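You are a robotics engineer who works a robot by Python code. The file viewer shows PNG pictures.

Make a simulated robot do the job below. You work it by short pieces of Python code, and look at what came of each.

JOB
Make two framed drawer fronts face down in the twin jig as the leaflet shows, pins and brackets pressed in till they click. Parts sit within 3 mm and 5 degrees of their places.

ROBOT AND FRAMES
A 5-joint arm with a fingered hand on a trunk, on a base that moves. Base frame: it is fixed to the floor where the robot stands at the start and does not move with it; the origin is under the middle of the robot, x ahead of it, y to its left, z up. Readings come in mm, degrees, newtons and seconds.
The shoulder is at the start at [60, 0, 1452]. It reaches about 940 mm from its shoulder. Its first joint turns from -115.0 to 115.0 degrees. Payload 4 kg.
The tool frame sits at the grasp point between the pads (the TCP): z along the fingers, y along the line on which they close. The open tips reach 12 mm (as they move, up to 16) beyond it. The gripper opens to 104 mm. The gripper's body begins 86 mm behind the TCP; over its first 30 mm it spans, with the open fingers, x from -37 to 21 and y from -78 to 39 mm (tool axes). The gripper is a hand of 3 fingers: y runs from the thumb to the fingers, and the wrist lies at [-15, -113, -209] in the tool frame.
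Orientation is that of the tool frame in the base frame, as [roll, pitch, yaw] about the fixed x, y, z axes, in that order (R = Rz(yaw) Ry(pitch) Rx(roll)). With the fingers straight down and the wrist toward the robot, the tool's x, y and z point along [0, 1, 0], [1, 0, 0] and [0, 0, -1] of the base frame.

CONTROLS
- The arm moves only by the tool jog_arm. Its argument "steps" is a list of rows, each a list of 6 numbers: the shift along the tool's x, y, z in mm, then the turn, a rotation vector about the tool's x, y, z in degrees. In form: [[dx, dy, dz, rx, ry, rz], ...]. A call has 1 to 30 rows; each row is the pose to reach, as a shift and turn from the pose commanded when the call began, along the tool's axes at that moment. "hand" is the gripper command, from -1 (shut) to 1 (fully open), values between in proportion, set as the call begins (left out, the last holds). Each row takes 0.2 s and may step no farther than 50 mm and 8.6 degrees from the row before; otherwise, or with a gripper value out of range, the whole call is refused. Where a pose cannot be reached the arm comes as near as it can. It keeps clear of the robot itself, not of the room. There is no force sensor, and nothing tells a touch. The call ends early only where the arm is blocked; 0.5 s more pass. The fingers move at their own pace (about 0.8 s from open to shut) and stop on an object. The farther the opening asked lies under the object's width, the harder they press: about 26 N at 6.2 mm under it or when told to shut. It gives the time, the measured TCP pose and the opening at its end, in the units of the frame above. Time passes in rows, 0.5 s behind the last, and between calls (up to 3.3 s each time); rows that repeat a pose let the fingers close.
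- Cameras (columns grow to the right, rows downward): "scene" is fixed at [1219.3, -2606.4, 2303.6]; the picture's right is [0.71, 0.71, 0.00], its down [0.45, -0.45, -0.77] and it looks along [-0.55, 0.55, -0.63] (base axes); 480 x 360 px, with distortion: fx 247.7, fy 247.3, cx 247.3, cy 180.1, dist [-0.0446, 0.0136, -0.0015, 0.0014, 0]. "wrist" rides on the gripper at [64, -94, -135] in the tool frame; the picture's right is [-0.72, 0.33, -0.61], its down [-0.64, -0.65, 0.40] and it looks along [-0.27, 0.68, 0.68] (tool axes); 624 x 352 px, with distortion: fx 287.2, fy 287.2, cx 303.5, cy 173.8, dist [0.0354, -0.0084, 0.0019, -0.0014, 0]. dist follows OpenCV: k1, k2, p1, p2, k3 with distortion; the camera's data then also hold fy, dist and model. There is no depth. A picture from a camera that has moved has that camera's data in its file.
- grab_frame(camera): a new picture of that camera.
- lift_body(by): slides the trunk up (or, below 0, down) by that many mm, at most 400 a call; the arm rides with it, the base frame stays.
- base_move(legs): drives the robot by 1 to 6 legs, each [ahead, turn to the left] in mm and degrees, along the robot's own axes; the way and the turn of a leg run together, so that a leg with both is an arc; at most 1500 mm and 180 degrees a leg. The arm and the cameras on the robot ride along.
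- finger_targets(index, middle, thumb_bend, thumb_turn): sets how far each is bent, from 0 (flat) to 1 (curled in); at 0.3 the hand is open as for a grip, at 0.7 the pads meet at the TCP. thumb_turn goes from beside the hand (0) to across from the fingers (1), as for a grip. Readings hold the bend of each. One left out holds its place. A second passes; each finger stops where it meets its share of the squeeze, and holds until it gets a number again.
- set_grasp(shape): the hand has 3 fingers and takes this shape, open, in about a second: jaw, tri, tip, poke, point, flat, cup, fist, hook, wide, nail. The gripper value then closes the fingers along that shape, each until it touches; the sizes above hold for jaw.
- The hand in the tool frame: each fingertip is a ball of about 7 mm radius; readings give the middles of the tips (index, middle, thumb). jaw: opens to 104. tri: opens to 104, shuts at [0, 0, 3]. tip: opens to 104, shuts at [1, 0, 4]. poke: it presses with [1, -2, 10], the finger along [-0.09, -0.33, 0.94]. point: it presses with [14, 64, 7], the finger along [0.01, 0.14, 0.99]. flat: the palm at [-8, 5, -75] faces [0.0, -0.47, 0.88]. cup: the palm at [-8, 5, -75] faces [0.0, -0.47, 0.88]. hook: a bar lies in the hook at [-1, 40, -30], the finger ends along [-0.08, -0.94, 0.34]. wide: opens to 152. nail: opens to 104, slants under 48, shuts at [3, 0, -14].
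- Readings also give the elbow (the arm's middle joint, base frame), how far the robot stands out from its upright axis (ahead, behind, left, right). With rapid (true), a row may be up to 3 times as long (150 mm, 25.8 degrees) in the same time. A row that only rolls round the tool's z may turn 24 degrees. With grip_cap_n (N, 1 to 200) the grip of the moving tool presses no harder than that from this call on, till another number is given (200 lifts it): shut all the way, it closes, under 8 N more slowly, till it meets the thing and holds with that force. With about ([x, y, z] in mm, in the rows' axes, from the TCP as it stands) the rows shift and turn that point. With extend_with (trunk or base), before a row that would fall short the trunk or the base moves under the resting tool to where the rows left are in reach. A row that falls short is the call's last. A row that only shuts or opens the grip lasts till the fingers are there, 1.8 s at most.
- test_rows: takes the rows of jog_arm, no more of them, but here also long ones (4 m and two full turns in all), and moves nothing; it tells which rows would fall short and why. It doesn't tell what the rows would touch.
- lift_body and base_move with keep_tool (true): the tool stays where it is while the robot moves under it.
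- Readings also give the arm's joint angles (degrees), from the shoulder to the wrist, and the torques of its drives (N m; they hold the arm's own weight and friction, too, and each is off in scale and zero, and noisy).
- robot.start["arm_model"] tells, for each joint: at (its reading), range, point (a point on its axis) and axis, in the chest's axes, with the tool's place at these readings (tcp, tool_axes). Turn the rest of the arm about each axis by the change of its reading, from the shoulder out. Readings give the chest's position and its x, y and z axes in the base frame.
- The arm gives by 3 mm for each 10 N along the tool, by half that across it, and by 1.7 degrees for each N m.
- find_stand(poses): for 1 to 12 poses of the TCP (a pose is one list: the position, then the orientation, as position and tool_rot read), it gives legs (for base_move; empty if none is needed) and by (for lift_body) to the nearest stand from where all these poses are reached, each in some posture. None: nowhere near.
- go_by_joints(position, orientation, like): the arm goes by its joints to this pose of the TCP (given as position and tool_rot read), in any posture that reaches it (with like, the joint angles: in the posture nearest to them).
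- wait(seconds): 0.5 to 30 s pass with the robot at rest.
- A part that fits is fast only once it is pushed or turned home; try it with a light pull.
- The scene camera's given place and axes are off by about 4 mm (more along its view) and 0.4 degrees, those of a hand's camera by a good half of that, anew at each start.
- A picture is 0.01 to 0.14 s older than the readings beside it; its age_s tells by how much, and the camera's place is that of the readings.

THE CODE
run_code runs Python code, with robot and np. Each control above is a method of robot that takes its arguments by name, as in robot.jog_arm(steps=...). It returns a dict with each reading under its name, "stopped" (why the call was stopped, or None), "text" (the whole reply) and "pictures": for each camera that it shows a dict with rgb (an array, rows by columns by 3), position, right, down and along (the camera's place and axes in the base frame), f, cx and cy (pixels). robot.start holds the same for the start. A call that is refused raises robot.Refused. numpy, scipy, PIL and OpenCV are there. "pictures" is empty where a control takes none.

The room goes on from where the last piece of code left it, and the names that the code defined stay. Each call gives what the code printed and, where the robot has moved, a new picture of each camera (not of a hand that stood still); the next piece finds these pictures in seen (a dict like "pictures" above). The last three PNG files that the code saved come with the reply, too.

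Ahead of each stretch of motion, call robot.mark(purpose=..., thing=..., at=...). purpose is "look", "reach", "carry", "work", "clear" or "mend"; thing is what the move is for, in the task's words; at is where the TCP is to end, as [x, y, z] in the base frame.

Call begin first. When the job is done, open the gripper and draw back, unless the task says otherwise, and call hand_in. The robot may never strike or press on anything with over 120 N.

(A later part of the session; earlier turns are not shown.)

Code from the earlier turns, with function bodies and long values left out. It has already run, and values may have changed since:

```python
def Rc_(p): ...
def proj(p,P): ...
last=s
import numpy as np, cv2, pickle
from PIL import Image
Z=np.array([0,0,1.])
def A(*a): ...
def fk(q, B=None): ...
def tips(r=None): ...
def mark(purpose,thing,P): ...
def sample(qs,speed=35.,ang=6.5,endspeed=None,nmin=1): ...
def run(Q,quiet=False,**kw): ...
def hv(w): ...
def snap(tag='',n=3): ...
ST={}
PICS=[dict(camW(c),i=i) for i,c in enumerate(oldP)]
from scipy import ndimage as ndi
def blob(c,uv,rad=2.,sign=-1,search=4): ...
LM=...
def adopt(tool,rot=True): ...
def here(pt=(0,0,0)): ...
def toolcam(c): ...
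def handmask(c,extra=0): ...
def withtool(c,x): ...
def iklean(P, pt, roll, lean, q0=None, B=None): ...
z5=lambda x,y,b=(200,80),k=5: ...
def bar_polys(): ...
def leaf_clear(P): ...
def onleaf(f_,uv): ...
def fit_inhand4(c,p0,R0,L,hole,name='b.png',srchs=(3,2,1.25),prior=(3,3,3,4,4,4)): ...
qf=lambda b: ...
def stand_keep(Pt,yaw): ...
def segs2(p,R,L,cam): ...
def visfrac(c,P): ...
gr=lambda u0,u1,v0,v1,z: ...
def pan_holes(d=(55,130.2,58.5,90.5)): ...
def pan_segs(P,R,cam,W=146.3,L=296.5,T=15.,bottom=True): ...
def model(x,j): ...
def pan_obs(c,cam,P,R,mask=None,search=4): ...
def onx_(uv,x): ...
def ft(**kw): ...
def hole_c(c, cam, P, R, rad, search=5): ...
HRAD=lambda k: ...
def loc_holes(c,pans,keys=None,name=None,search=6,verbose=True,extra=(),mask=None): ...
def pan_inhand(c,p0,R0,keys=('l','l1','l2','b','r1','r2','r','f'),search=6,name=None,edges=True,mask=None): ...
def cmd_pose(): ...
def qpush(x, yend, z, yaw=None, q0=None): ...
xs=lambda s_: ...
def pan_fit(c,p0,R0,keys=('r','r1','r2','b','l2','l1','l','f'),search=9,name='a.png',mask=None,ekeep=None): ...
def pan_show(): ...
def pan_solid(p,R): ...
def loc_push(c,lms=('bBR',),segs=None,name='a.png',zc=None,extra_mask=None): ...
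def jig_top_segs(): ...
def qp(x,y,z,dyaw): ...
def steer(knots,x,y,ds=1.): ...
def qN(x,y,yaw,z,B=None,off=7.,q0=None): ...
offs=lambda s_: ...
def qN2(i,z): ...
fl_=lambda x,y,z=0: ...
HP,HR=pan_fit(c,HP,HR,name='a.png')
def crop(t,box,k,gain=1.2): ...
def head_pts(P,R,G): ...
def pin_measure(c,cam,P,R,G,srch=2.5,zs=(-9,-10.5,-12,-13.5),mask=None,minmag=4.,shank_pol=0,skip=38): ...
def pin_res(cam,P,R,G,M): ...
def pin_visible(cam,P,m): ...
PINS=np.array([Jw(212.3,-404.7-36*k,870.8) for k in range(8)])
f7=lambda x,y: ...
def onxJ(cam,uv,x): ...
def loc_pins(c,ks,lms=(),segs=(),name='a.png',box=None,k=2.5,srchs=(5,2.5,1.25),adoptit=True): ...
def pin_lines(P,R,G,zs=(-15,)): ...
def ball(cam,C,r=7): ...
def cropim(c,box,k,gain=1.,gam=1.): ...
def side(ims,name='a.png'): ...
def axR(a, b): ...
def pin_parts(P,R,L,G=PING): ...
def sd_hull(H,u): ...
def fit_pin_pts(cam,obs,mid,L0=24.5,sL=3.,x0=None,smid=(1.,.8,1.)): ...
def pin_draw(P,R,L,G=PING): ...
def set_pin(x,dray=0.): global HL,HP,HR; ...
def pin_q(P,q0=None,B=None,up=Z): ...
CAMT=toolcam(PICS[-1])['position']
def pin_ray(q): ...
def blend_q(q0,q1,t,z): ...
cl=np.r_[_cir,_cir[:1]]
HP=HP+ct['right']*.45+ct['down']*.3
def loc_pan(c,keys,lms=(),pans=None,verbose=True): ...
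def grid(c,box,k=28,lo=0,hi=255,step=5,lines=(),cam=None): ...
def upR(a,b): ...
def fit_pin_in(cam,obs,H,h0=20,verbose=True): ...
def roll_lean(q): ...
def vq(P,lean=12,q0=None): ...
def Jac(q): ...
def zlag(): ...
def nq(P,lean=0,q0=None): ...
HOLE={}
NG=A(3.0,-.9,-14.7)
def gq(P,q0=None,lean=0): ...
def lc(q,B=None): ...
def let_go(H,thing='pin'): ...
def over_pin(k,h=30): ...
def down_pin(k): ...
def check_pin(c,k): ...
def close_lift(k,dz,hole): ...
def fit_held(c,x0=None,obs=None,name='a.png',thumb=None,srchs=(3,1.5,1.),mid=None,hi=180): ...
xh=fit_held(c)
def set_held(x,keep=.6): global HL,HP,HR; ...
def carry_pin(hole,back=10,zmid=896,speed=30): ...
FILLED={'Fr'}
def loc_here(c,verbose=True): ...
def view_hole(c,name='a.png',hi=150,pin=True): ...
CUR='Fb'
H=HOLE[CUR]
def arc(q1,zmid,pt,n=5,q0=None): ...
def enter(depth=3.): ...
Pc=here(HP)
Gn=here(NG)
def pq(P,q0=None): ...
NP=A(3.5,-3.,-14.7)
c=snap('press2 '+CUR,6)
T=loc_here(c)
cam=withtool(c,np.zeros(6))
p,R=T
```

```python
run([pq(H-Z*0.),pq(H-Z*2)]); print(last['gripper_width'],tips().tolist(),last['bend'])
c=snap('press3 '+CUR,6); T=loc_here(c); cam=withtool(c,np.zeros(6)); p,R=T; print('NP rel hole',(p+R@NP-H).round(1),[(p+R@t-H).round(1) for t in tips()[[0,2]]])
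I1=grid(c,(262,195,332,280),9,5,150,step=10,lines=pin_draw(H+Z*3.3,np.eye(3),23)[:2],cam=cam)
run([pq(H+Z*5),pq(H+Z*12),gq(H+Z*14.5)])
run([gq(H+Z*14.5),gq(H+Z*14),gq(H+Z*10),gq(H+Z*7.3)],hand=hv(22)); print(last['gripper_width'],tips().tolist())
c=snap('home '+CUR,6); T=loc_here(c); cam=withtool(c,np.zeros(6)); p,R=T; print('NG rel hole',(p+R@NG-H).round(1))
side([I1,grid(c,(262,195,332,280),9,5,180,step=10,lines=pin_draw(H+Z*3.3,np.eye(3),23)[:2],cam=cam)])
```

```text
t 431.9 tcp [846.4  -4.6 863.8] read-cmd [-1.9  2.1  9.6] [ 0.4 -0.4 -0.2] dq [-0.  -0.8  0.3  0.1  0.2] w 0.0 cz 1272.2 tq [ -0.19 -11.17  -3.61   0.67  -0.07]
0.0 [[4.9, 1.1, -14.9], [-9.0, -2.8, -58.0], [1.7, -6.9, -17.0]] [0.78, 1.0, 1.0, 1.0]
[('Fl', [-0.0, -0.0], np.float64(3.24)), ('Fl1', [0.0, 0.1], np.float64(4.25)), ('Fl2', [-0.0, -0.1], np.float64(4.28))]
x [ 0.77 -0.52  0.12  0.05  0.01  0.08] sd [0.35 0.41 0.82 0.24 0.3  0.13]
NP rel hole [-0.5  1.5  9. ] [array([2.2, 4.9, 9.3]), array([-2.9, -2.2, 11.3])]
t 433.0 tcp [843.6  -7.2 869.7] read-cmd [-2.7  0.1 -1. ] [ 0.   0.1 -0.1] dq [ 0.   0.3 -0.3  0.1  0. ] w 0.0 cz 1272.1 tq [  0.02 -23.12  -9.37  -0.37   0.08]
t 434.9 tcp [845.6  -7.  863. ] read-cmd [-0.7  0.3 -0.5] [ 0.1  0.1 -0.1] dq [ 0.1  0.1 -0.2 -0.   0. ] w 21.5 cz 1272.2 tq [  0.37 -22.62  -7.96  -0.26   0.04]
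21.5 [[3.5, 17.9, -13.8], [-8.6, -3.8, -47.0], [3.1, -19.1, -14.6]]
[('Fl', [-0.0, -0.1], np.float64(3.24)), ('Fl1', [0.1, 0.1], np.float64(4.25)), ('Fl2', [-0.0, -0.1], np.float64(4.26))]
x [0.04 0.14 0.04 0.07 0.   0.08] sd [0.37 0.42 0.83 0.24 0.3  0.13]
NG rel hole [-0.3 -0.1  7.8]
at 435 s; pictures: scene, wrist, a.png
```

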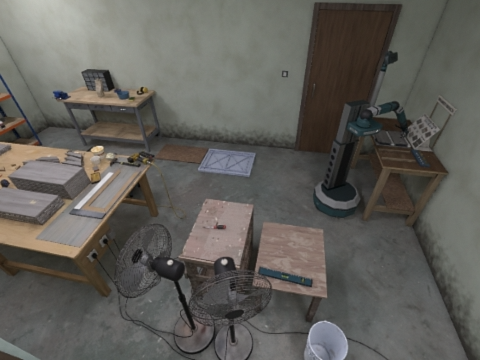

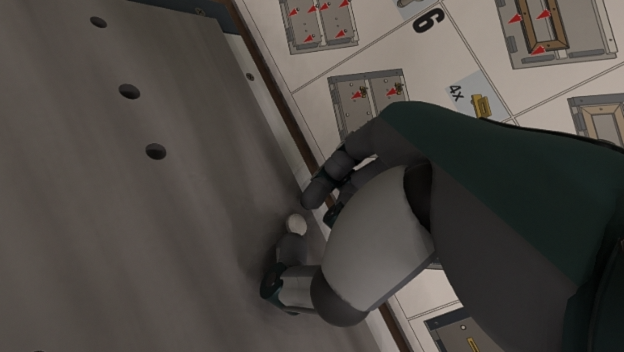

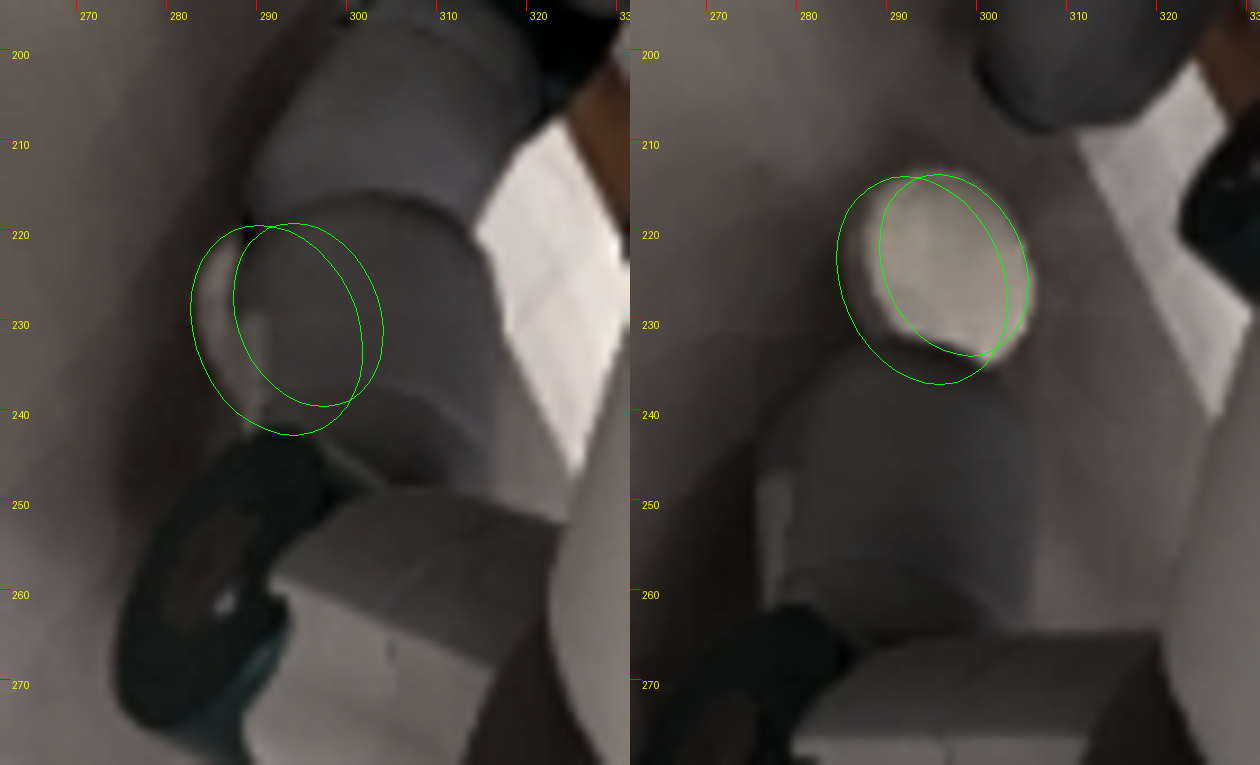

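```python
def pull_pin(dz=.6):
    H=HOLE[CUR]; G=here(NG)
    run([gq(G-Z*dz)],hand=-1,grip_cap_n=5); w=last['gripper_width']; z0=last['position'][2]; t0=last['joint torques'][1]
    c0=snap('pinch '+CUR,4)
    run([gq(G+Z*1.8),gq(G+Z*3.8)]); print('pinch width',w,'->',last['gripper_width'],'rose',round(last['position'][2]-z0,1),'of',3.8+dz,tips().tolist())
    c=snap('pull '+CUR,6); T=loc_here(c); cam=withtool(c,np.zeros(6))
    side([grid(c0,(275,200,320,245),13,5,170),grid(c,(275,200,320,245),13,5,170,lines=pin_draw(H+Z*3.3,np.eye(3),23)[:2],cam=cam)]); return c
c=pull_pin()
```

```text
t 435.8 tcp [845.3  -6.8 863.8] read-cmd [-1.   0.5  0.9] [-0.   0.  -0.2] dq [ 0.1  0.2 -0.4  0.1  0. ] w 9.1 cz 1272.2 tq [ -0.24 -19.74  -5.83   0.7    0.03]
t 436.9 tcp [846.   -5.8 864.1] read-cmd [-0.3  1.5 -3.2] [ 0.   0.1 -0.1] dq [ 0.1  0.6 -0.6  0.2  0. ] w 7.5 cz 1272.1 tq [ -0.28 -25.8  -10.47  -0.71   0.14]
pinch width 9.1 -> 7.5 rose 0.3 of 4.3999999999999995 [[4.0, 10.2, -13.9], [-8.3, -3.1, -54.6], [3.1, -12.7, -14.2]]
[('Fl', [0.0, -0.0], np.float64(3.22)), ('Fl1', [-0.0, 0.1], np.float64(4.24)), ('Fl2', [0.0, -0.0], np.float64(4.25))]
x [ 0.15 -0.5   0.1   0.05  0.    0.04] sd [0.36 0.41 0.83 0.24 0.3  0.13]
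at 437 s; pictures: scene, wrist, a.png
```

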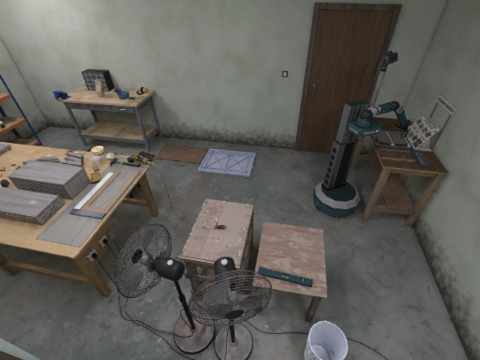

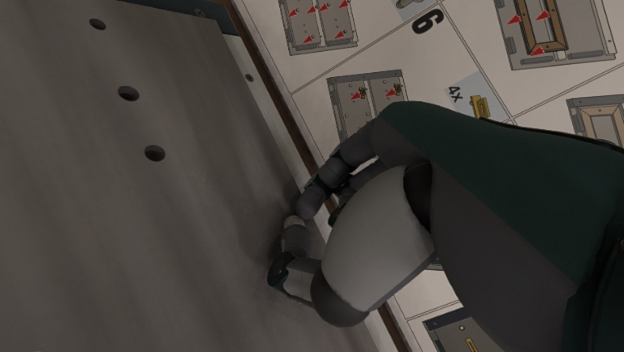

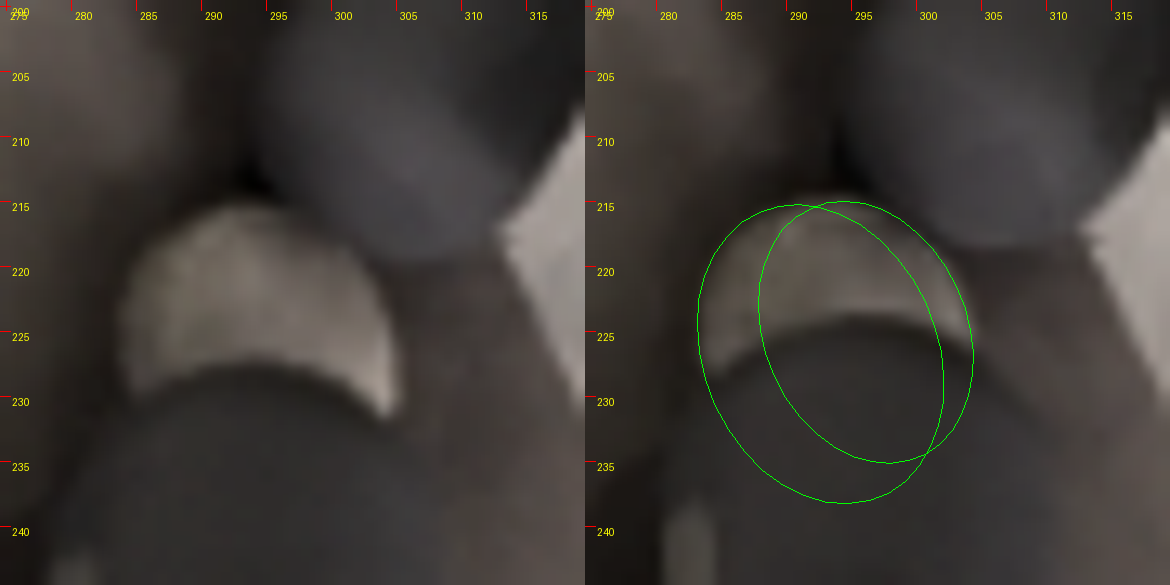

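```python
def let_go(H,thing='pin'):
    mark('clear',thing,H+Z*10); G=here(NG); G[2]=H[2]
    run([gq(G+Z*9.0),gq(G+Z*10),gq(G+Z*16),gq(G+Z*26)],hand=hv(23),grip_cap_n=200)
def loc_tray(c,k,adoptit=True,name=None):
    loc_pins(c,[j for j in range(k,8)],lms=['T%d'%j for j in range(k)],name=name,box=(150,150,450,352),k=3,adoptit=adoptit)
def down_pin(k,dz=-.8):
    G=PINS[k]+Z*(4.3+dz)
    run([gq(G+Z*17),gq(G+Z*6),gq(G)])
    return snap('at pin%d'%k,6)
FILLED.add(CUR); let_go(H); c=snap('done '+CUR,4)
K=2; c=over_pin(K); loc_tray(c,K,name='b.png')
```

```text
t 438.1 tcp [846.9  -7.5 881.7] read-cmd [ 0.6 -0.2 -0.5] [ 0.1  0.1 -0.1] dq [ 0.1  0.4 -0.4  0.1  0. ] w 22.9 cz 1272.2 tq [ -0.14 -23.04  -9.44  -0.36   0.04]
12 rows, leaflet 31
t 441.0 tcp [ 905.  -334.5  888.8] read-cmd [-1.1  0.9 -1.6] [ 0.1 -0.1 -0. ] dq [-0.1  0.2 -0.2 -0.1  0.1] w 23.2 cz 1272.2 tq [  0.15 -21.28  -8.24  -0.48   0.01]
x [0.05 0.65 0.1  0.12 0.05 0.04] sd [0.21 0.11 0.28] pins [(2, 14, np.float64(0.15)), (3, 0, None), (4, 0, None), (5, 30, np.float64(0.16))] [('T0', array([-0. ,  0.1])), ('T1', array([ 0.2, -0.1]))]
dp [ 2.1 -1.3 -2. ] dR [0.12 0.05 0.04]
at 441 s; pictures: scene, wrist, b.png
```

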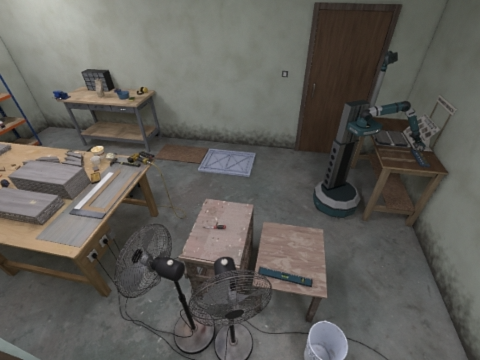

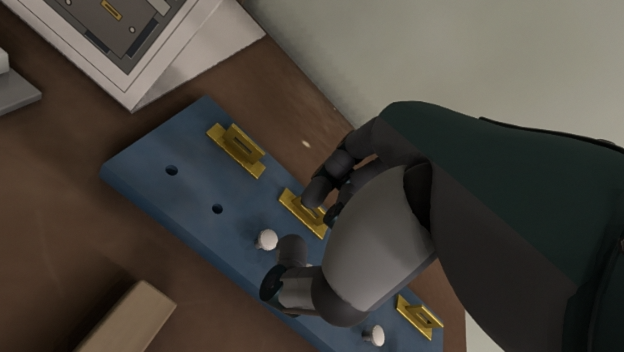

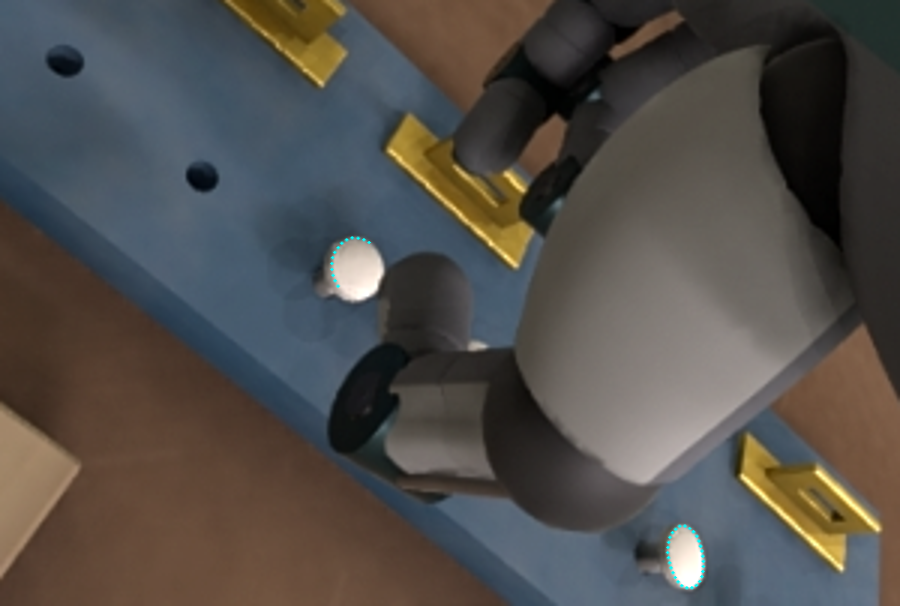

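```python
def grab_pin(k):
    c=down_pin(k); cam,e=check_pin(c,k)
    I0=grid(c,(265,190,335,255),9,5,200,step=10,lines=pin_draw(PINS[k],np.eye(3),23)[:2],cam=cam)
    assert abs(e[0])<2.2 and abs(e[1])<2.5 and abs(e[2])<2.2
    p,R=c['tool']; G=here(NG); dz=float(np.clip(e[2]+.7,-1.5,2.))
    run([gq(G-Z*dz*.8)],hand=-1,grip_cap_n=6); print(last['gripper_width'],tips().tolist())
    c1=snap('pin%d closed'%k,4); side([I0,grid(c1,(265,190,335,255),9,5,200,step=10)]); return c1
c=grab_pin(K)
```

```text
t 442.0 tcp [ 904.  -336.4  858.7] read-cmd [-2.  -1.  -0.9] [ 0.  -0.1 -0.2] dq [-0.   0.1 -0.1 -0.2  0.2] w 23.3 cz 1272.2 tq [ -0.01 -21.58  -7.38  -0.56   0.1 ]
x [ 1.25 -0.38 -0.5   0.1   0.07  0.63] sd [0.3  0.12 0.3 ] pins [(2, 12, np.float64(0.5)), (3, 0, None), (4, 2, np.float64(0.72)), (5, 11, np.float64(0.72))] [('T0', array([-0.1,  0.1])), ('T1', array([ 0.5, -1. ]))]
head off its place in the tool [ 0.5 -1.2 -1.3]
t 443.5 tcp [ 904.1 -336.3  858.6] read-cmd [-2.  -0.9 -1.5] [ 0.  -0.1 -0.2] dq [-0.   0.2 -0.2 -0.1  0.2] w 6.5 cz 1272.2 tq [ -0.07 -21.74  -7.3   -0.3    0.08]
6.5 [[5.2, 8.3, -13.0], [-8.6, -4.2, -51.3], [2.6, -14.0, -15.7]]
at 443 s; pictures: scene, wrist, a.png
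```

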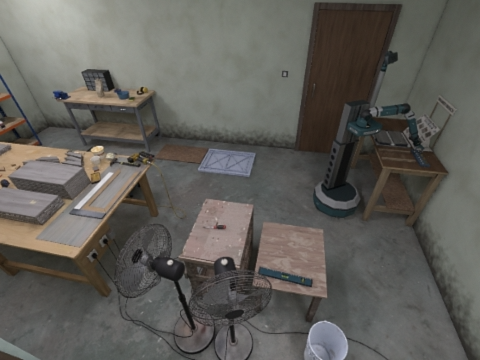

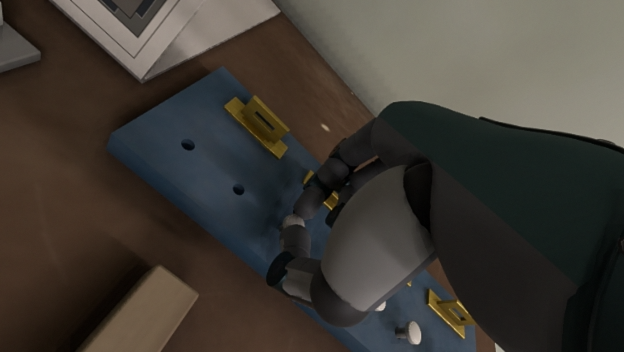

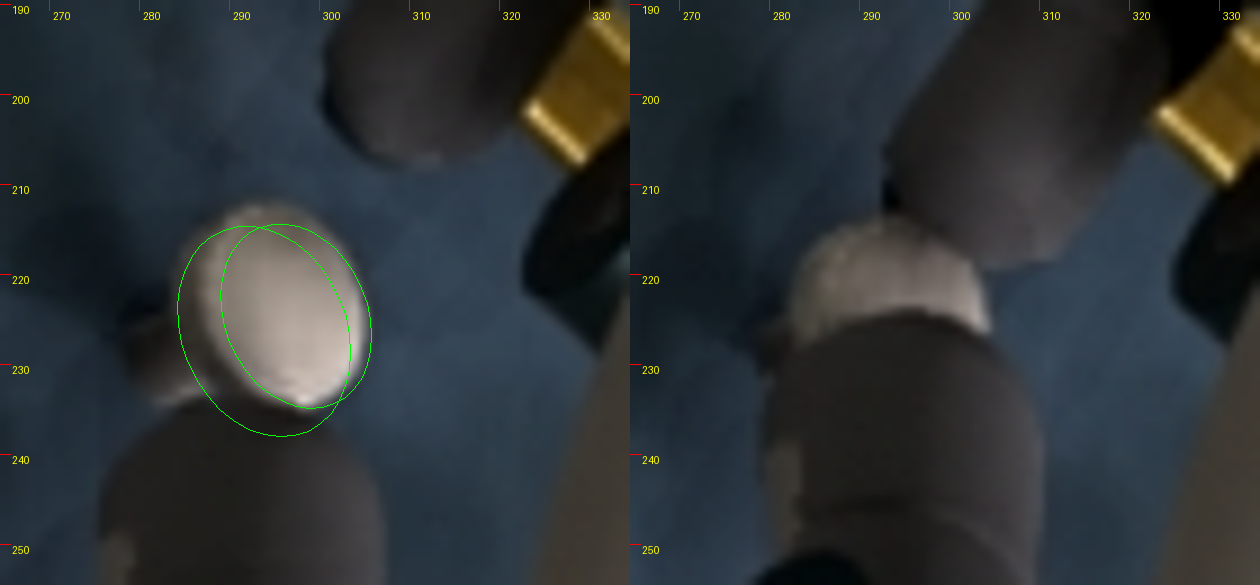

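```python
def lift_carry(hole,back=10,zmid=896,speed=32,off=(0,0,0)):
    global CUR,H
    CUR=hole; H=HOLE[hole]; mark('carry','pin',H+Z*3)
    G=here(NG); qa=gq(G+Z*5); qb=gq(G+Z*12); qc=gq(G+Z*20)
    q1=pin_q(H); d=pin_ray(q1); qh=pin_q(H-d*back+A(*off),q1)
    Q=[qa,qb]+list(sample_from(qb,[qc]+arc(qh,zmid,HP,q0=qc),speed,5,9)); cl_=min(lc(q) for q in Q); zs=[(fk(q)[0]+fk(q)[1]@HP)[2] for q in Q]
    print(len(Q),'rows, leaflet',cl_,'tip z',np.round(zs)); assert cl_>20
    run(Q); print(last['gripper_width'],tips().tolist()); return snap('hover '+hole,8)
def sample_from(q0,qs,*a,**k):
    keep=ST['q']; ST['q']=q0
    try: return sample(qs,*a,**k)
    finally: ST['q']=keep
XH0=xh.copy(); set_held(XH0)
c=lift_carry('Ff'); T=loc_here(c); view_hole(c)
```

```text
17 rows, leaflet 44 tip z [852. 859. 872. 879. 883. 888. 892. 894. 896. 896. 896. 894. 891. 888. 884. 881. 879.]
t 447.4 tcp [726.6  -8.8 890.3] read-cmd [-3.2  0.3 -2.2] [-0.  -0.1 -0.2] dq [ 0.1  0.2 -0.1 -0.2  0. ] w 6.0 cz 1272.2 tq [ -0.22 -20.57  -7.14  -0.47   0.13]
6.0 [[5.2, 8.3, -13.0], [-9.3, -3.8, -57.1], [2.6, -14.0, -15.7]]
[('Nb', [0.0, -0.0], np.float64(3.25)), ('Fl', [-0.2, -0.1], np.float64(3.05)), ('Fl1', [0.0, 0.1], np.float64(4.05)), ('Fl2', [0.0, 0.1], np.float64(4.04)), ('Fr1', [-0.0, 0.0], np.float64(4.09)), ('bML', [0.1, -0.0], 0)]
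x [ 1.99 -0.07  0.15  0.06  0.11  0.06] sd [0.08 0.08 0.18 0.07 0.13 0.04]
tip [-5.59 -0.89  8.6 ] hole px [[275.8 234.1]] tip px [[276.4 234.9]]
at 447 s; pictures: scene, wrist, a.png
```

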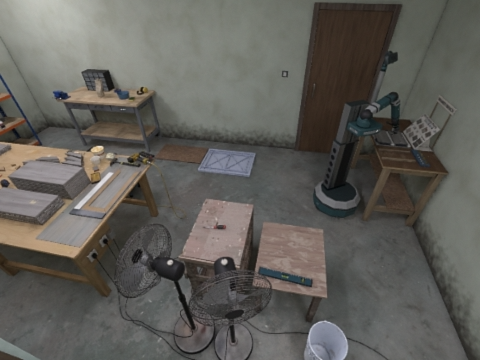

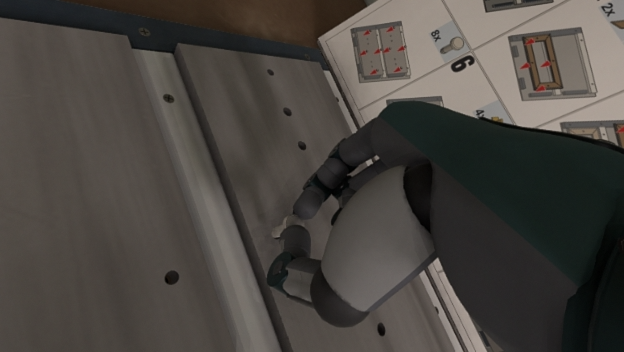

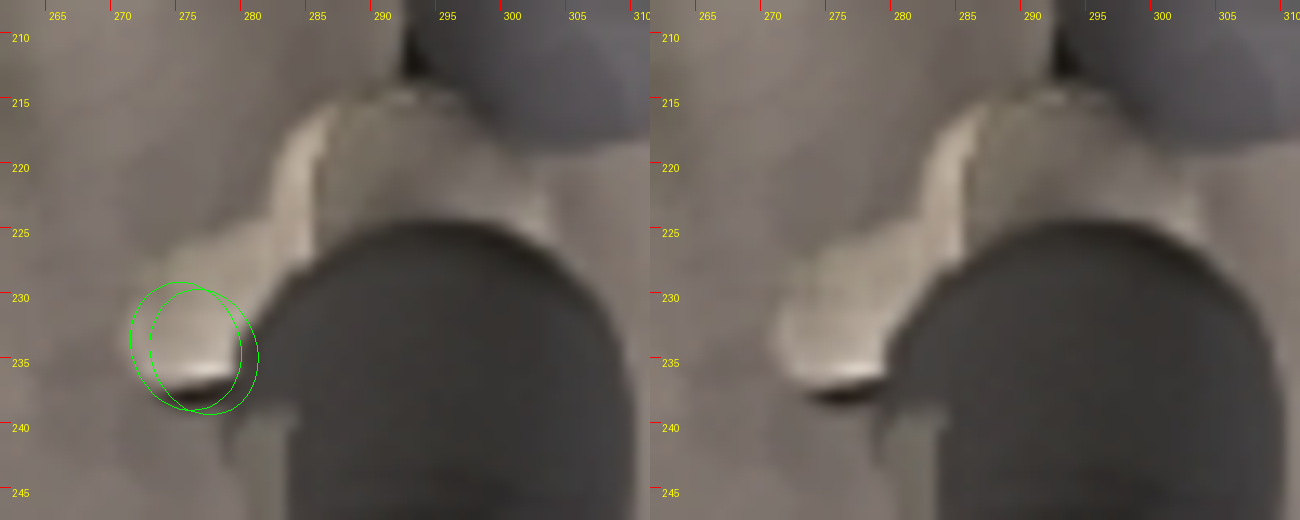

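```python
xh=fit_held(c,x0=XH0+A(.8,.2,0,2.5,-1,0),srchs=(2.5,1.5,1.))
```

```text
head [ 3.12 -1.35 -8.11] a,b [ 1.1 -6. ] L 22.5 tip [ 3.54  1.   14.27] [[274.3 232.5]] n {'h': 20, 's': 13} rms 1.35
at 447 s; pictures: a.png
```

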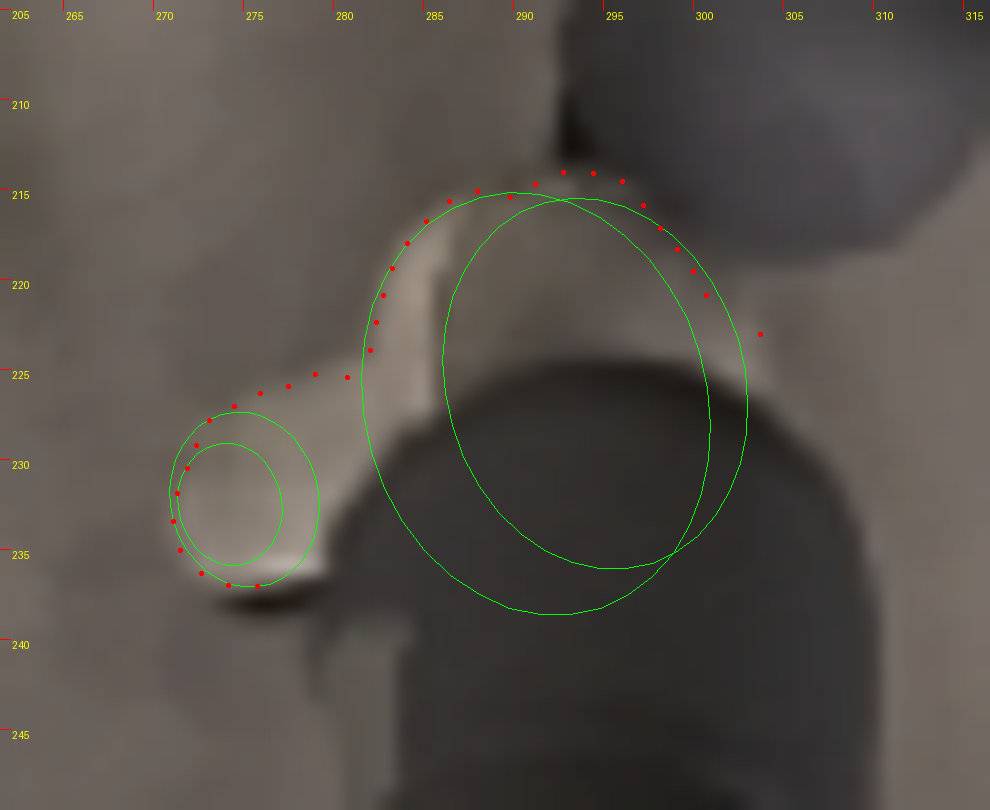

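```python
def set_held(x,keep=.6,dray=-.8):
    global HP,HR,HL
    R=axR(x[3],x[4]); HL=x[5]; HP=x[:3]-R[:,2]*HL; d=HP-CAMT; HP=HP+d/np.linalg.norm(d)*dray; HR=axR(x[3]*keep,x[4]*keep)
def enter(depth=5.):
    H=HOLE[CUR]; d=pin_ray(ST['q'])
    run([pin_q(H-d*5.5),pin_q(H-d*1.8),pin_q(H+d*.3-Z*.3),pin_q(H-Z*2.3),pin_q(H-Z*depth)]); print(last['gripper_width'],tips().tolist())
    return snap('mouth '+CUR,8)
adopt(T); set_held(xh); c=enter(); T=loc_here(c); view_hole(c)
```

```text
dp [ 2.1 -2.  -1.7] dR [ 0.18 -0.02 -0.11]
t 449.2 tcp [734.3  -9.8 879.7] read-cmd [-1.8  0.3  0.1] [-0.1 -0.1 -0. ] dq [-0.   0.2 -0.2 -0.2  0.1] w 5.9 cz 1272.2 tq [ -0.68 -20.51  -6.12  -0.09   0.13]
5.9 [[5.2, 8.3, -13.0], [-9.3, -3.8, -57.1], [2.6, -14.0, -15.7]]
[('Nb', [0.0, -0.0], np.float64(3.29)), ('Fl', [-0.1, -0.1], np.float64(3.02)), ('Fl1', [0.0, 0.0], np.float64(4.11)), ('Fl2', [0.0, 0.1], np.float64(4.12)), ('bML', [0.0, -0.0], 0)]
x [ 1.   -0.27 -0.7   0.04  0.15 -0.  ] sd [0.14 0.08 0.43 0.18 0.13 0.05]
tip [-0.14  0.41 -4.79] hole px [[278.8 231.4]] tip px [[274.3 232.5]]
at 449 s; pictures: scene, wrist, a.png
```

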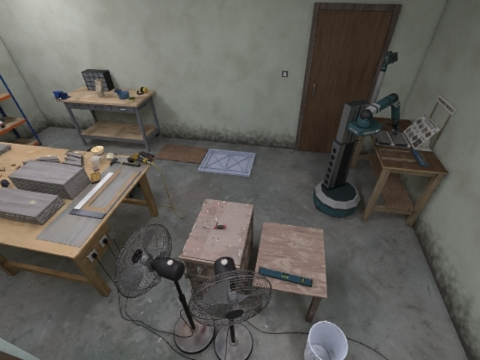

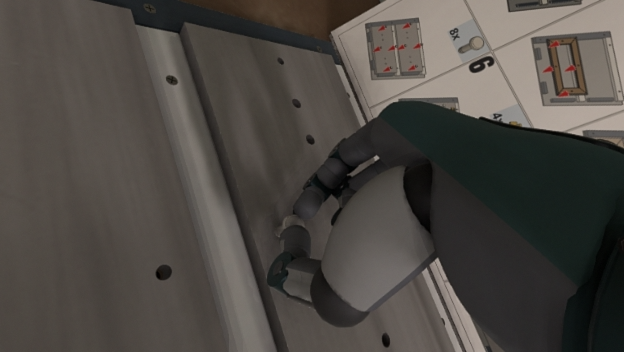

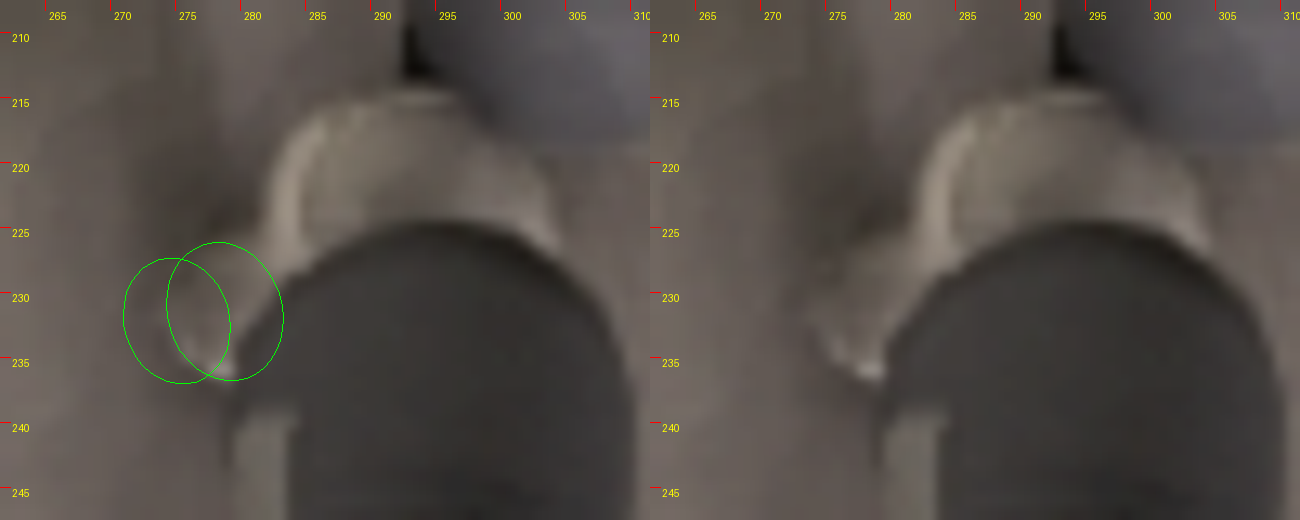

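```python
def pq2(P,t):
    return iklean(P,A(3.2,-.5,-14.7)*(1-t)+A(3.8,-2.8,-14.7)*t,0,0)
def seat_pin():
    H=HOLE[CUR]
    run([pin_q(H-Z*9),pin_q(H-Z*12.3)]); w=last['gripper_width']
    Gn=here(NG); mark('work','pin',H-Z*3)
    run([ST['q'].copy(),gq(Gn+Z*3),gq(H+Z*22.5)],hand=hv(20),grip_cap_n=200)
    c=snap('free '+CUR,4); T=loc_here(c,False); cam=withtool(c,np.zeros(6))
    I0=grid(c,(268,200,318,245),8,5,180,step=10,lines=pin_draw(H+Z*11,np.eye(3),23)[:2],cam=cam); p,R=T; print('NG rel hole',(p+R@NG-H).round(1))
    return I0
def press_pin(I0,low=-2.):
    H=HOLE[CUR]
    run([pq2(H+Z*22,0),pq2(H+Z*20.5,0),pq2(H+Z*16,.2),pq2(H+Z*11,.7),pq2(H+Z*6,1),pq2(H+Z*1.5,1),pq2(H+Z*low,1)],hand=-1); print(tips().tolist())
    c=snap('press '+CUR,4); T=loc_here(c,False); cam=withtool(c,np.zeros(6)); p,R=T; print('tips over panel',[(p+R@t-H).round(1) for t in tips()[[0,2]]])
    I1=grid(c,(268,200,318,245),8,5,150,step=10,lines=pin_draw(H+Z*3.3,np.eye(3),23)[:2],cam=cam)
    run([pq2(H+Z*5,1),pq2(H+Z*12,.8),gq(H+Z*14.5)])
    run([gq(H+Z*14.5),gq(H+Z*13.5),gq(H+Z*10),gq(H+Z*7.3)],hand=hv(22))
    c=snap('home '+CUR,6); T=loc_here(c); cam=withtool(c,np.zeros(6)); p,R=T; print('NG rel hole',(p+R@NG-H).round(1))
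    side([I0,I1,grid(c,(268,200,318,245),8,5,180,step=10,lines=pin_draw(H+Z*3.3,np.eye(3),23)[:2],cam=cam)],'b.png'); return c
I0=seat_pin(); c=press_pin(I0)
```

```text
t 449.9 tcp [734.7  -8.9 873.8] read-cmd [-1.4  1.3  1.5] [-0.1 -0.1 -0. ] dq [-0.  -0.2  0.1 -0.2  0.1] w 6.6 cz 1272.9 tq [ -0.67 -16.84  -4.92   0.32   0.06]
t 451.5 tcp [733.4  -7.9 877.8] read-cmd [-2.8  1.4 -0.9] [-0.  0. -0.] dq [-0.   0.2 -0.  -0.2  0.2] w 20.4 cz 1272.8 tq [ -0.37 -20.93  -7.38  -0.36   0.1 ]
NG rel hole [-1.4  0.3 22.6]
t 454.6 tcp [738.   -5.7 862. ] read-cmd [-0.2  3.1  7.8] [ 0.1 -0.2  0.1] dq [ 0.  -0.6 -0.   0.3  0.2] w 0.0 cz 1272.3 tq [-0.47 -8.55  1.01  1.92 -0.18]
[[6.4, -3.3, -18.9], [-7.8, -3.5, -58.6], [-0.3, -2.5, -20.4]]
tips over panel [array([-1.1,  3.8,  9.9]), array([ 3.7, -1. , 11.4])]
t 455.7 tcp [734.6  -8.1 869.1] read-cmd [-1.5  1.2 -1.6] [-0.1  0.2 -0. ] dq [-0.   0.2 -0.2 -0.1  0.1] w 0.0 cz 1272.4 tq [ -0.44 -21.52  -6.66  -0.33   0.12]
t 457.5 tcp [734.6  -8.4 863.5] read-cmd [-1.6  0.9  0. ] [-0.1  0.1 -0. ] dq [-0.   0.1 -0.1  0.   0.2] w 21.4 cz 1272.5 tq [  0.   -19.82  -6.91  -0.42   0.02]
[('Nb', [-0.1, 0.1], np.float64(3.3)), ('Fl', [0.0, 0.8], np.float64(3.0)), ('Fl1', [0.7, 0.2], np.float64(4.06)), ('Fl2', [1.3, -0.1], np.float64(4.06)), ('Fr2', [-0.2, -2.8], 0), ('bML', [-0.5, -0.2], 0)]
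x [ 2.    0.7  -3.01  1.37 -0.19  0.28] sd [0.15 0.09 0.21 0.09 0.13 0.05]
NG rel hole [0.1 1.4 4.8]
at 458 s; pictures: scene, wrist, b.png
```

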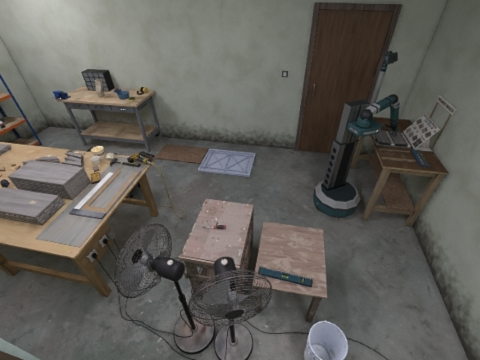

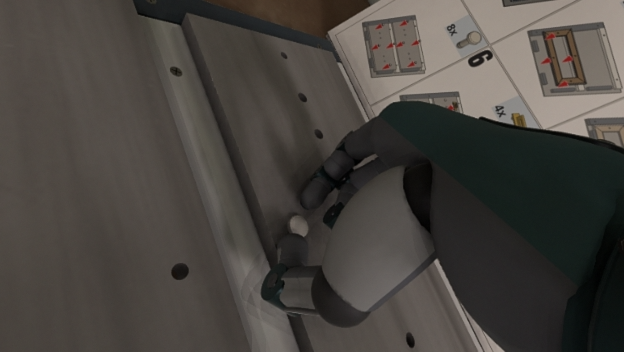

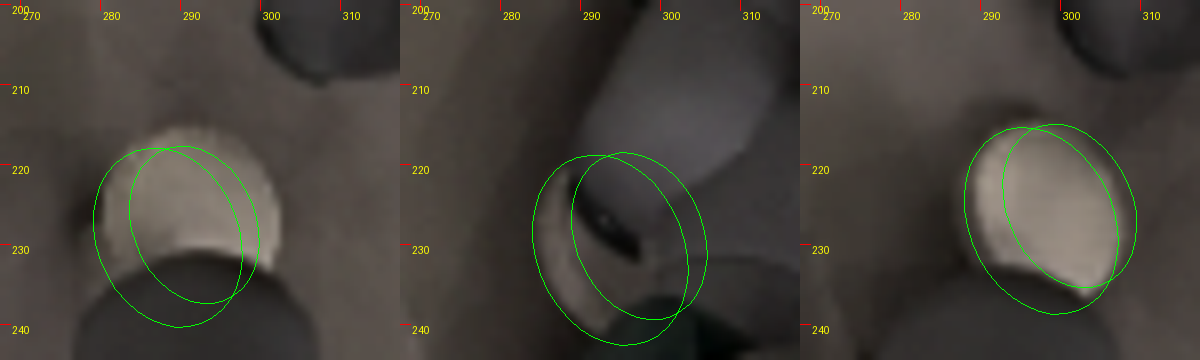

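```python
_hm0=handmask
def handmask(c,*a,**k):
    m=_hm0(c,*a,**k).astype(np.uint8)
    if c['r'].get('shape')=='nail':
        cv2.fillPoly(m,[np.array([(258,285),(275,258),(325,255),(440,250),(435,275),(365,322),(345,332),(320,326),(285,320),(265,310)],np.int32)],1)
    return m.astype(bool)
def loc_here(c,verbose=True):
    keys=[k for k in HOLE if k not in FILLED and k!=CUR]; c['tool']=fk(ST['q']); cam=withtool(c,np.zeros(6)); m=ndi.binary_dilation(handmask(c),iterations=6)
    def vis(P):
        a=proj(cam,P)[0]; return 10<a[0]<614 and 10<a[1]<342 and not m[int(a[1]),int(a[0])] and (Rc_(cam)@(P-cam['position']))[2]>30
    keys=[k for k in keys if vis(HOLE[k])]
    return loc_pan(c,keys,[k for k in ['bMR','bML'] if vis(LM[k])],verbose=verbose)
T=loc_here(c); cam=withtool(c,np.zeros(6)); p,R=T; print('NG rel hole',(p+R@NG-H).round(1))
grid(c,(268,200,318,245),14,5,180,step=10,lines=pin_draw(H+Z*3.3,np.eye(3),23)[:2],cam=cam).save('b.png')
c=pull_pin(.3)
```

```text
[('Nb', [0.0, -0.0], np.float64(3.3)), ('Fl', [0.0, -0.0], np.float64(3.0)), ('Fl1', [0.1, 0.1], np.float64(4.06)), ('Fl2', [-0.0, -0.0], np.float64(4.06)), ('bML', [-0.1, 0.0], 0)]
x [ 0.64 -0.21  0.53 -0.05 -0.02 -0.05] sd [0.17 0.1  0.39 0.16 0.11 0.05]
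NG rel hole [-1.2  0.9  8.3]
t 459.0 tcp [734.9  -8.2 863.3] read-cmd [-1.3  1.1  0.1] [-0.1  0.1 -0. ] dq [-0.   0.  -0.1  0.   0.2] w 7.9 cz 1272.5 tq [ -0.23 -19.48  -4.85   0.29   0.03]
t 459.9 tcp [733.9  -9.6 863.4] read-cmd [-2.2 -0.3 -3.9] [-0.2  0.2 -0. ] dq [-0.   0.3 -0.3  0.   0.1] w 5.9 cz 1272.4 tq [  0.39 -21.98  -7.97  -0.67   0.02]
pinch width 7.9 -> 5.9 rose 0.1 of 4.1 [[4.3, 10.2, -13.8], [-9.1, -2.9, -57.0], [2.1, -13.1, -15.0]]
[('Nb', [-0.0, 0.0], np.float64(3.27)), ('Fl', [0.0, -0.0], np.float64(3.07)), ('Fl1', [0.0, 0.1], np.float64(4.08)), ('Fl2', [-0.1, -0.1], np.float64(4.04)), ('bML', [0.0, 0.0], 0)]
x [ 0.78 -0.16  0.69  0.1  -0.18  0.03] sd [0.17 0.1  0.39 0.16 0.11 0.05]
at 460 s; pictures: scene, wrist, b.png, a.png
```

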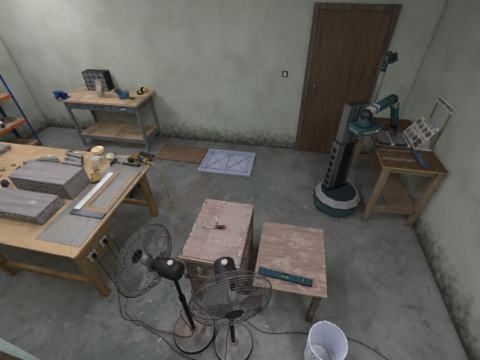

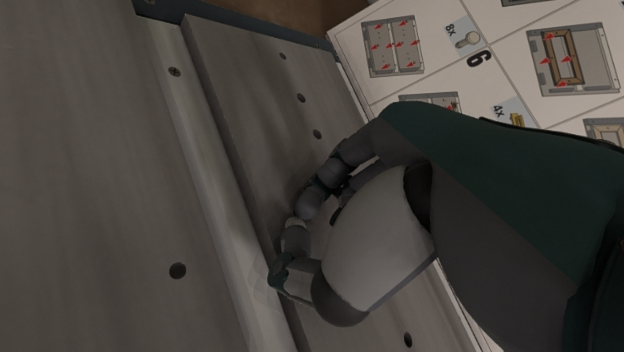

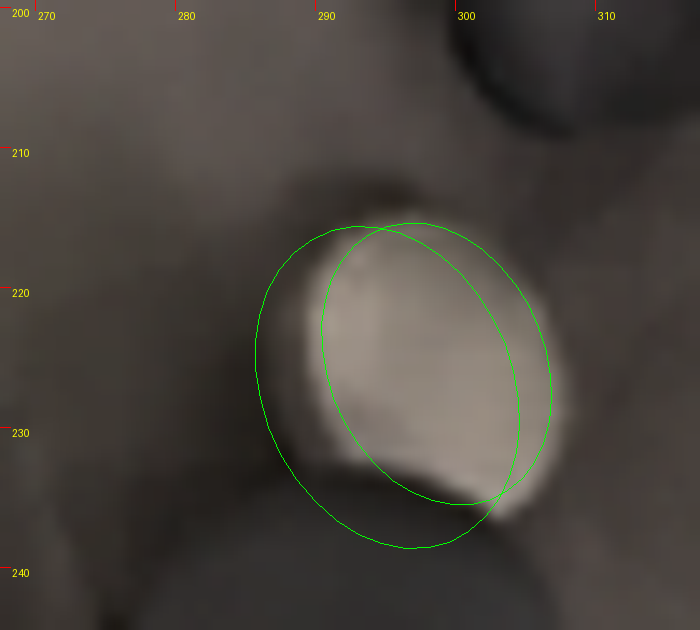

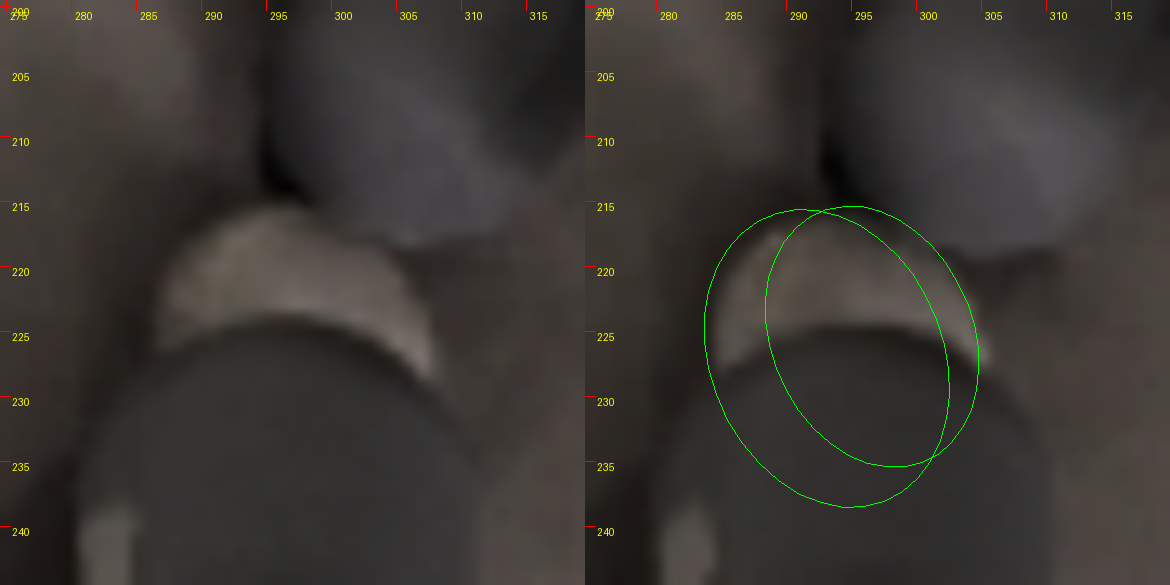

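```python
FILLED.add(CUR); let_go(H); c=snap('done '+CUR,4)
K=3; c=over_pin(K); loc_tray(c,K,name='b.png')
def head_px(c):
    # centre of the bright top face between the open nails
    return blob(c,A(296.5,224),rad=7,sign=1,search=6)
def grab_pin(k):
    c=down_pin(k,-.5); u=head_px(c); ct=toolcam(c)
    print('head px',np.round(u,1))
    I0=grid(c,(265,190,335,255),9,5,200,step=10,lines=pin_draw(NG+A(-.6,0,4.3),axR(0,0),23)[:2],cam=ct)
    assert u is not None and abs(u[0]-297)<4 and abs(u[1]-224.5)<3.5
    run([ST['q'].copy()],hand=-1,grip_cap_n=6); print(last['gripper_width'],tips().tolist())
    c1=snap('pin%d closed'%k,4); side([I0,grid(c1,(265,190,335,255),9,5,200,step=10)]); return c1
for c_ in PICS[-40:]:
    if c_['tag'].startswith('at pin') or c_['tag'].startswith('home') or c_['tag']=='nail_down': print(c_['tag'],head_px(c_))
```

```text
t 461.3 tcp [734.9  -8.4 881.6] read-cmd [-1.2  0.9 -0.6] [-0.1  0.2 -0. ] dq [-0.   0.2 -0.  -0.1  0.2] w 23.8 cz 1272.5 tq [  0.06 -21.01  -7.4   -0.35   0.04]
14 rows, leaflet 54
t 464.7 tcp [ 905.3 -370.5  889.6] read-cmd [-1.3  0.9 -0.8] [-0.2 -0.1  0. ] dq [-0.   0.2 -0.1 -0.3 -0.1] w 23.8 cz 1272.5 tq [  0.41 -21.41  -7.76  -0.46   0.12]
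x [-0.05  0.08 -0.64 -0.17  0.06  0.23] sd [0.17 0.11 0.17] pins [(3, 13, np.float64(0.11)), (4, 0, None), (5, 0, None), (6, 30, np.float64(0.16))] [('T0', array([-0.2, -0. ])), ('T1', array([0.2, 0.2])), ('T2', array([ 0.2, -0.1]))]
dp [ 2.  -1.9 -2.3] dR [0.   0.03 0.11]
nail_down [298.22 225.68]
at pin1 [297.78 226.7 ]
home Fb [297.09 224.37]
at pin2 [297.21 225.32]
home Ff [298.56 225.77]
at 465 s; pictures: scene, wrist, b.png
```

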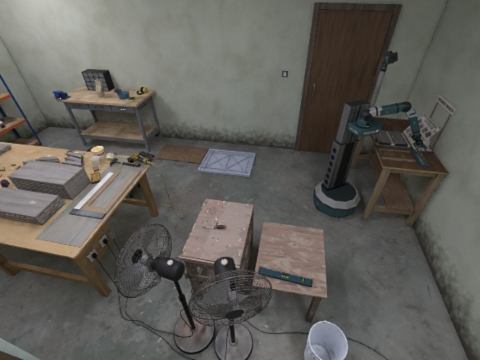

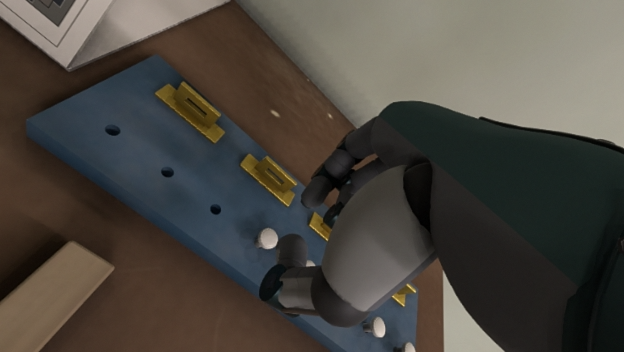

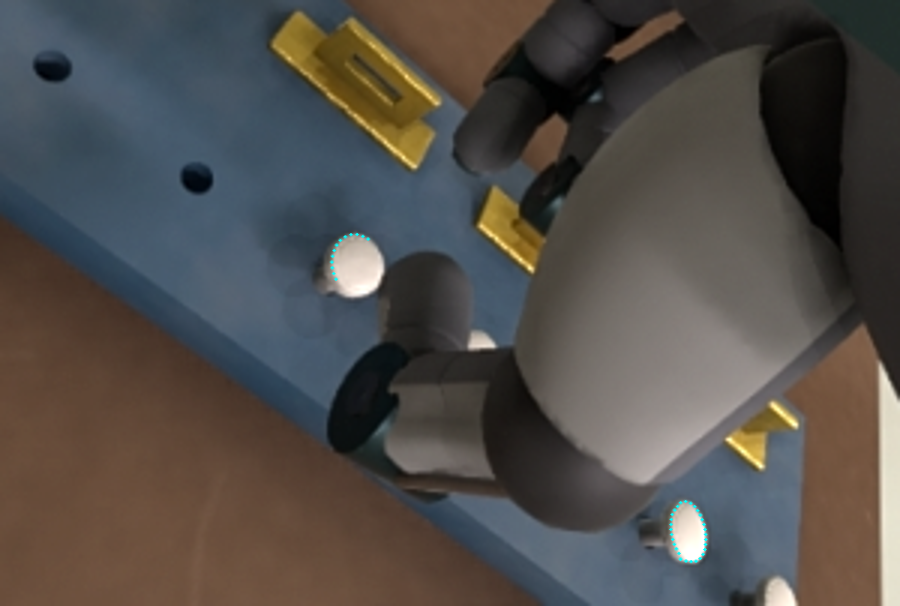

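```python
c=grab_pin(K); Image.open('a.png').save('c.png')
assert 4.5<last['gripper_width']<13
set_held((XH0+xh)/2); c=lift_carry('Fl',speed=36); T=loc_here(c); view_hole(c,'b.png'); xh=fit_held(c,x0=(XH0+xh)/2)
```

```text
t 465.7 tcp [ 904.3 -371.9  859.5] read-cmd [-2.3 -0.4 -0.4] [-0.1 -0.1 -0.1] dq [ 0.1  0.2 -0.2  0.1 -0.1] w 23.8 cz 1272.5 tq [ -0.18 -21.94  -7.1   -0.5    0.04]
head px [297.4 226.1]
t 467.2 tcp [ 903.7 -371.9  859.4] read-cmd [-2.9 -0.5 -0.5] [-0.1 -0.1 -0.1] dq [ 0.1  0.2 -0.1 -0.  -0.1] w 6.6 cz 1272.5 tq [ -0.03 -21.45  -7.17  -0.26   0.08]
6.6 [[2.8, 9.5, -14.9], [-9.0, -3.8, -51.4], [3.3, -13.5, -14.4]]
20 rows, leaflet 40 tip z [852. 859. 872. 877. 880. 886. 891. 892. 892. 895. 897. 896. 896. 894. 892. 889. 886. 883. 881. 879.]
t 471.6 tcp [780.2 121.  892.6] read-cmd [-3.  -0.3  0.2] [-0.1  0.2 -0.5] dq [ 0.   0.2 -0.1  0.1  0.3] w 6.0 cz 1272.5 tq [ -0.13 -24.92  -9.6   -0.43   0.11]
6.0 [[3.9, 9.2, -13.6], [-8.1, -3.5, -59.0], [3.0, -13.2, -15.6]]
[('bML', [0.0, -0.0], 0)]
x [ 1.31  0.03  0.14 -0.   -0.01  0.01] sd [0.29 0.47 1.99 0.3  0.3  0.29]
tip [-6.45 -0.77  9.48] hole px [[275.6 233.8]] tip px [[275.3 233.7]]
head [ 3.33 -1.19 -8.97] a,b [-1.6 -1.9] L 22.8 tip [ 2.68 -0.45 13.8 ] [[274.8 235. ]] n {'h': 19, 's': 12} rms 1.47
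at 472 s; pictures: scene, wrist, c.png, b.png, a.png
```

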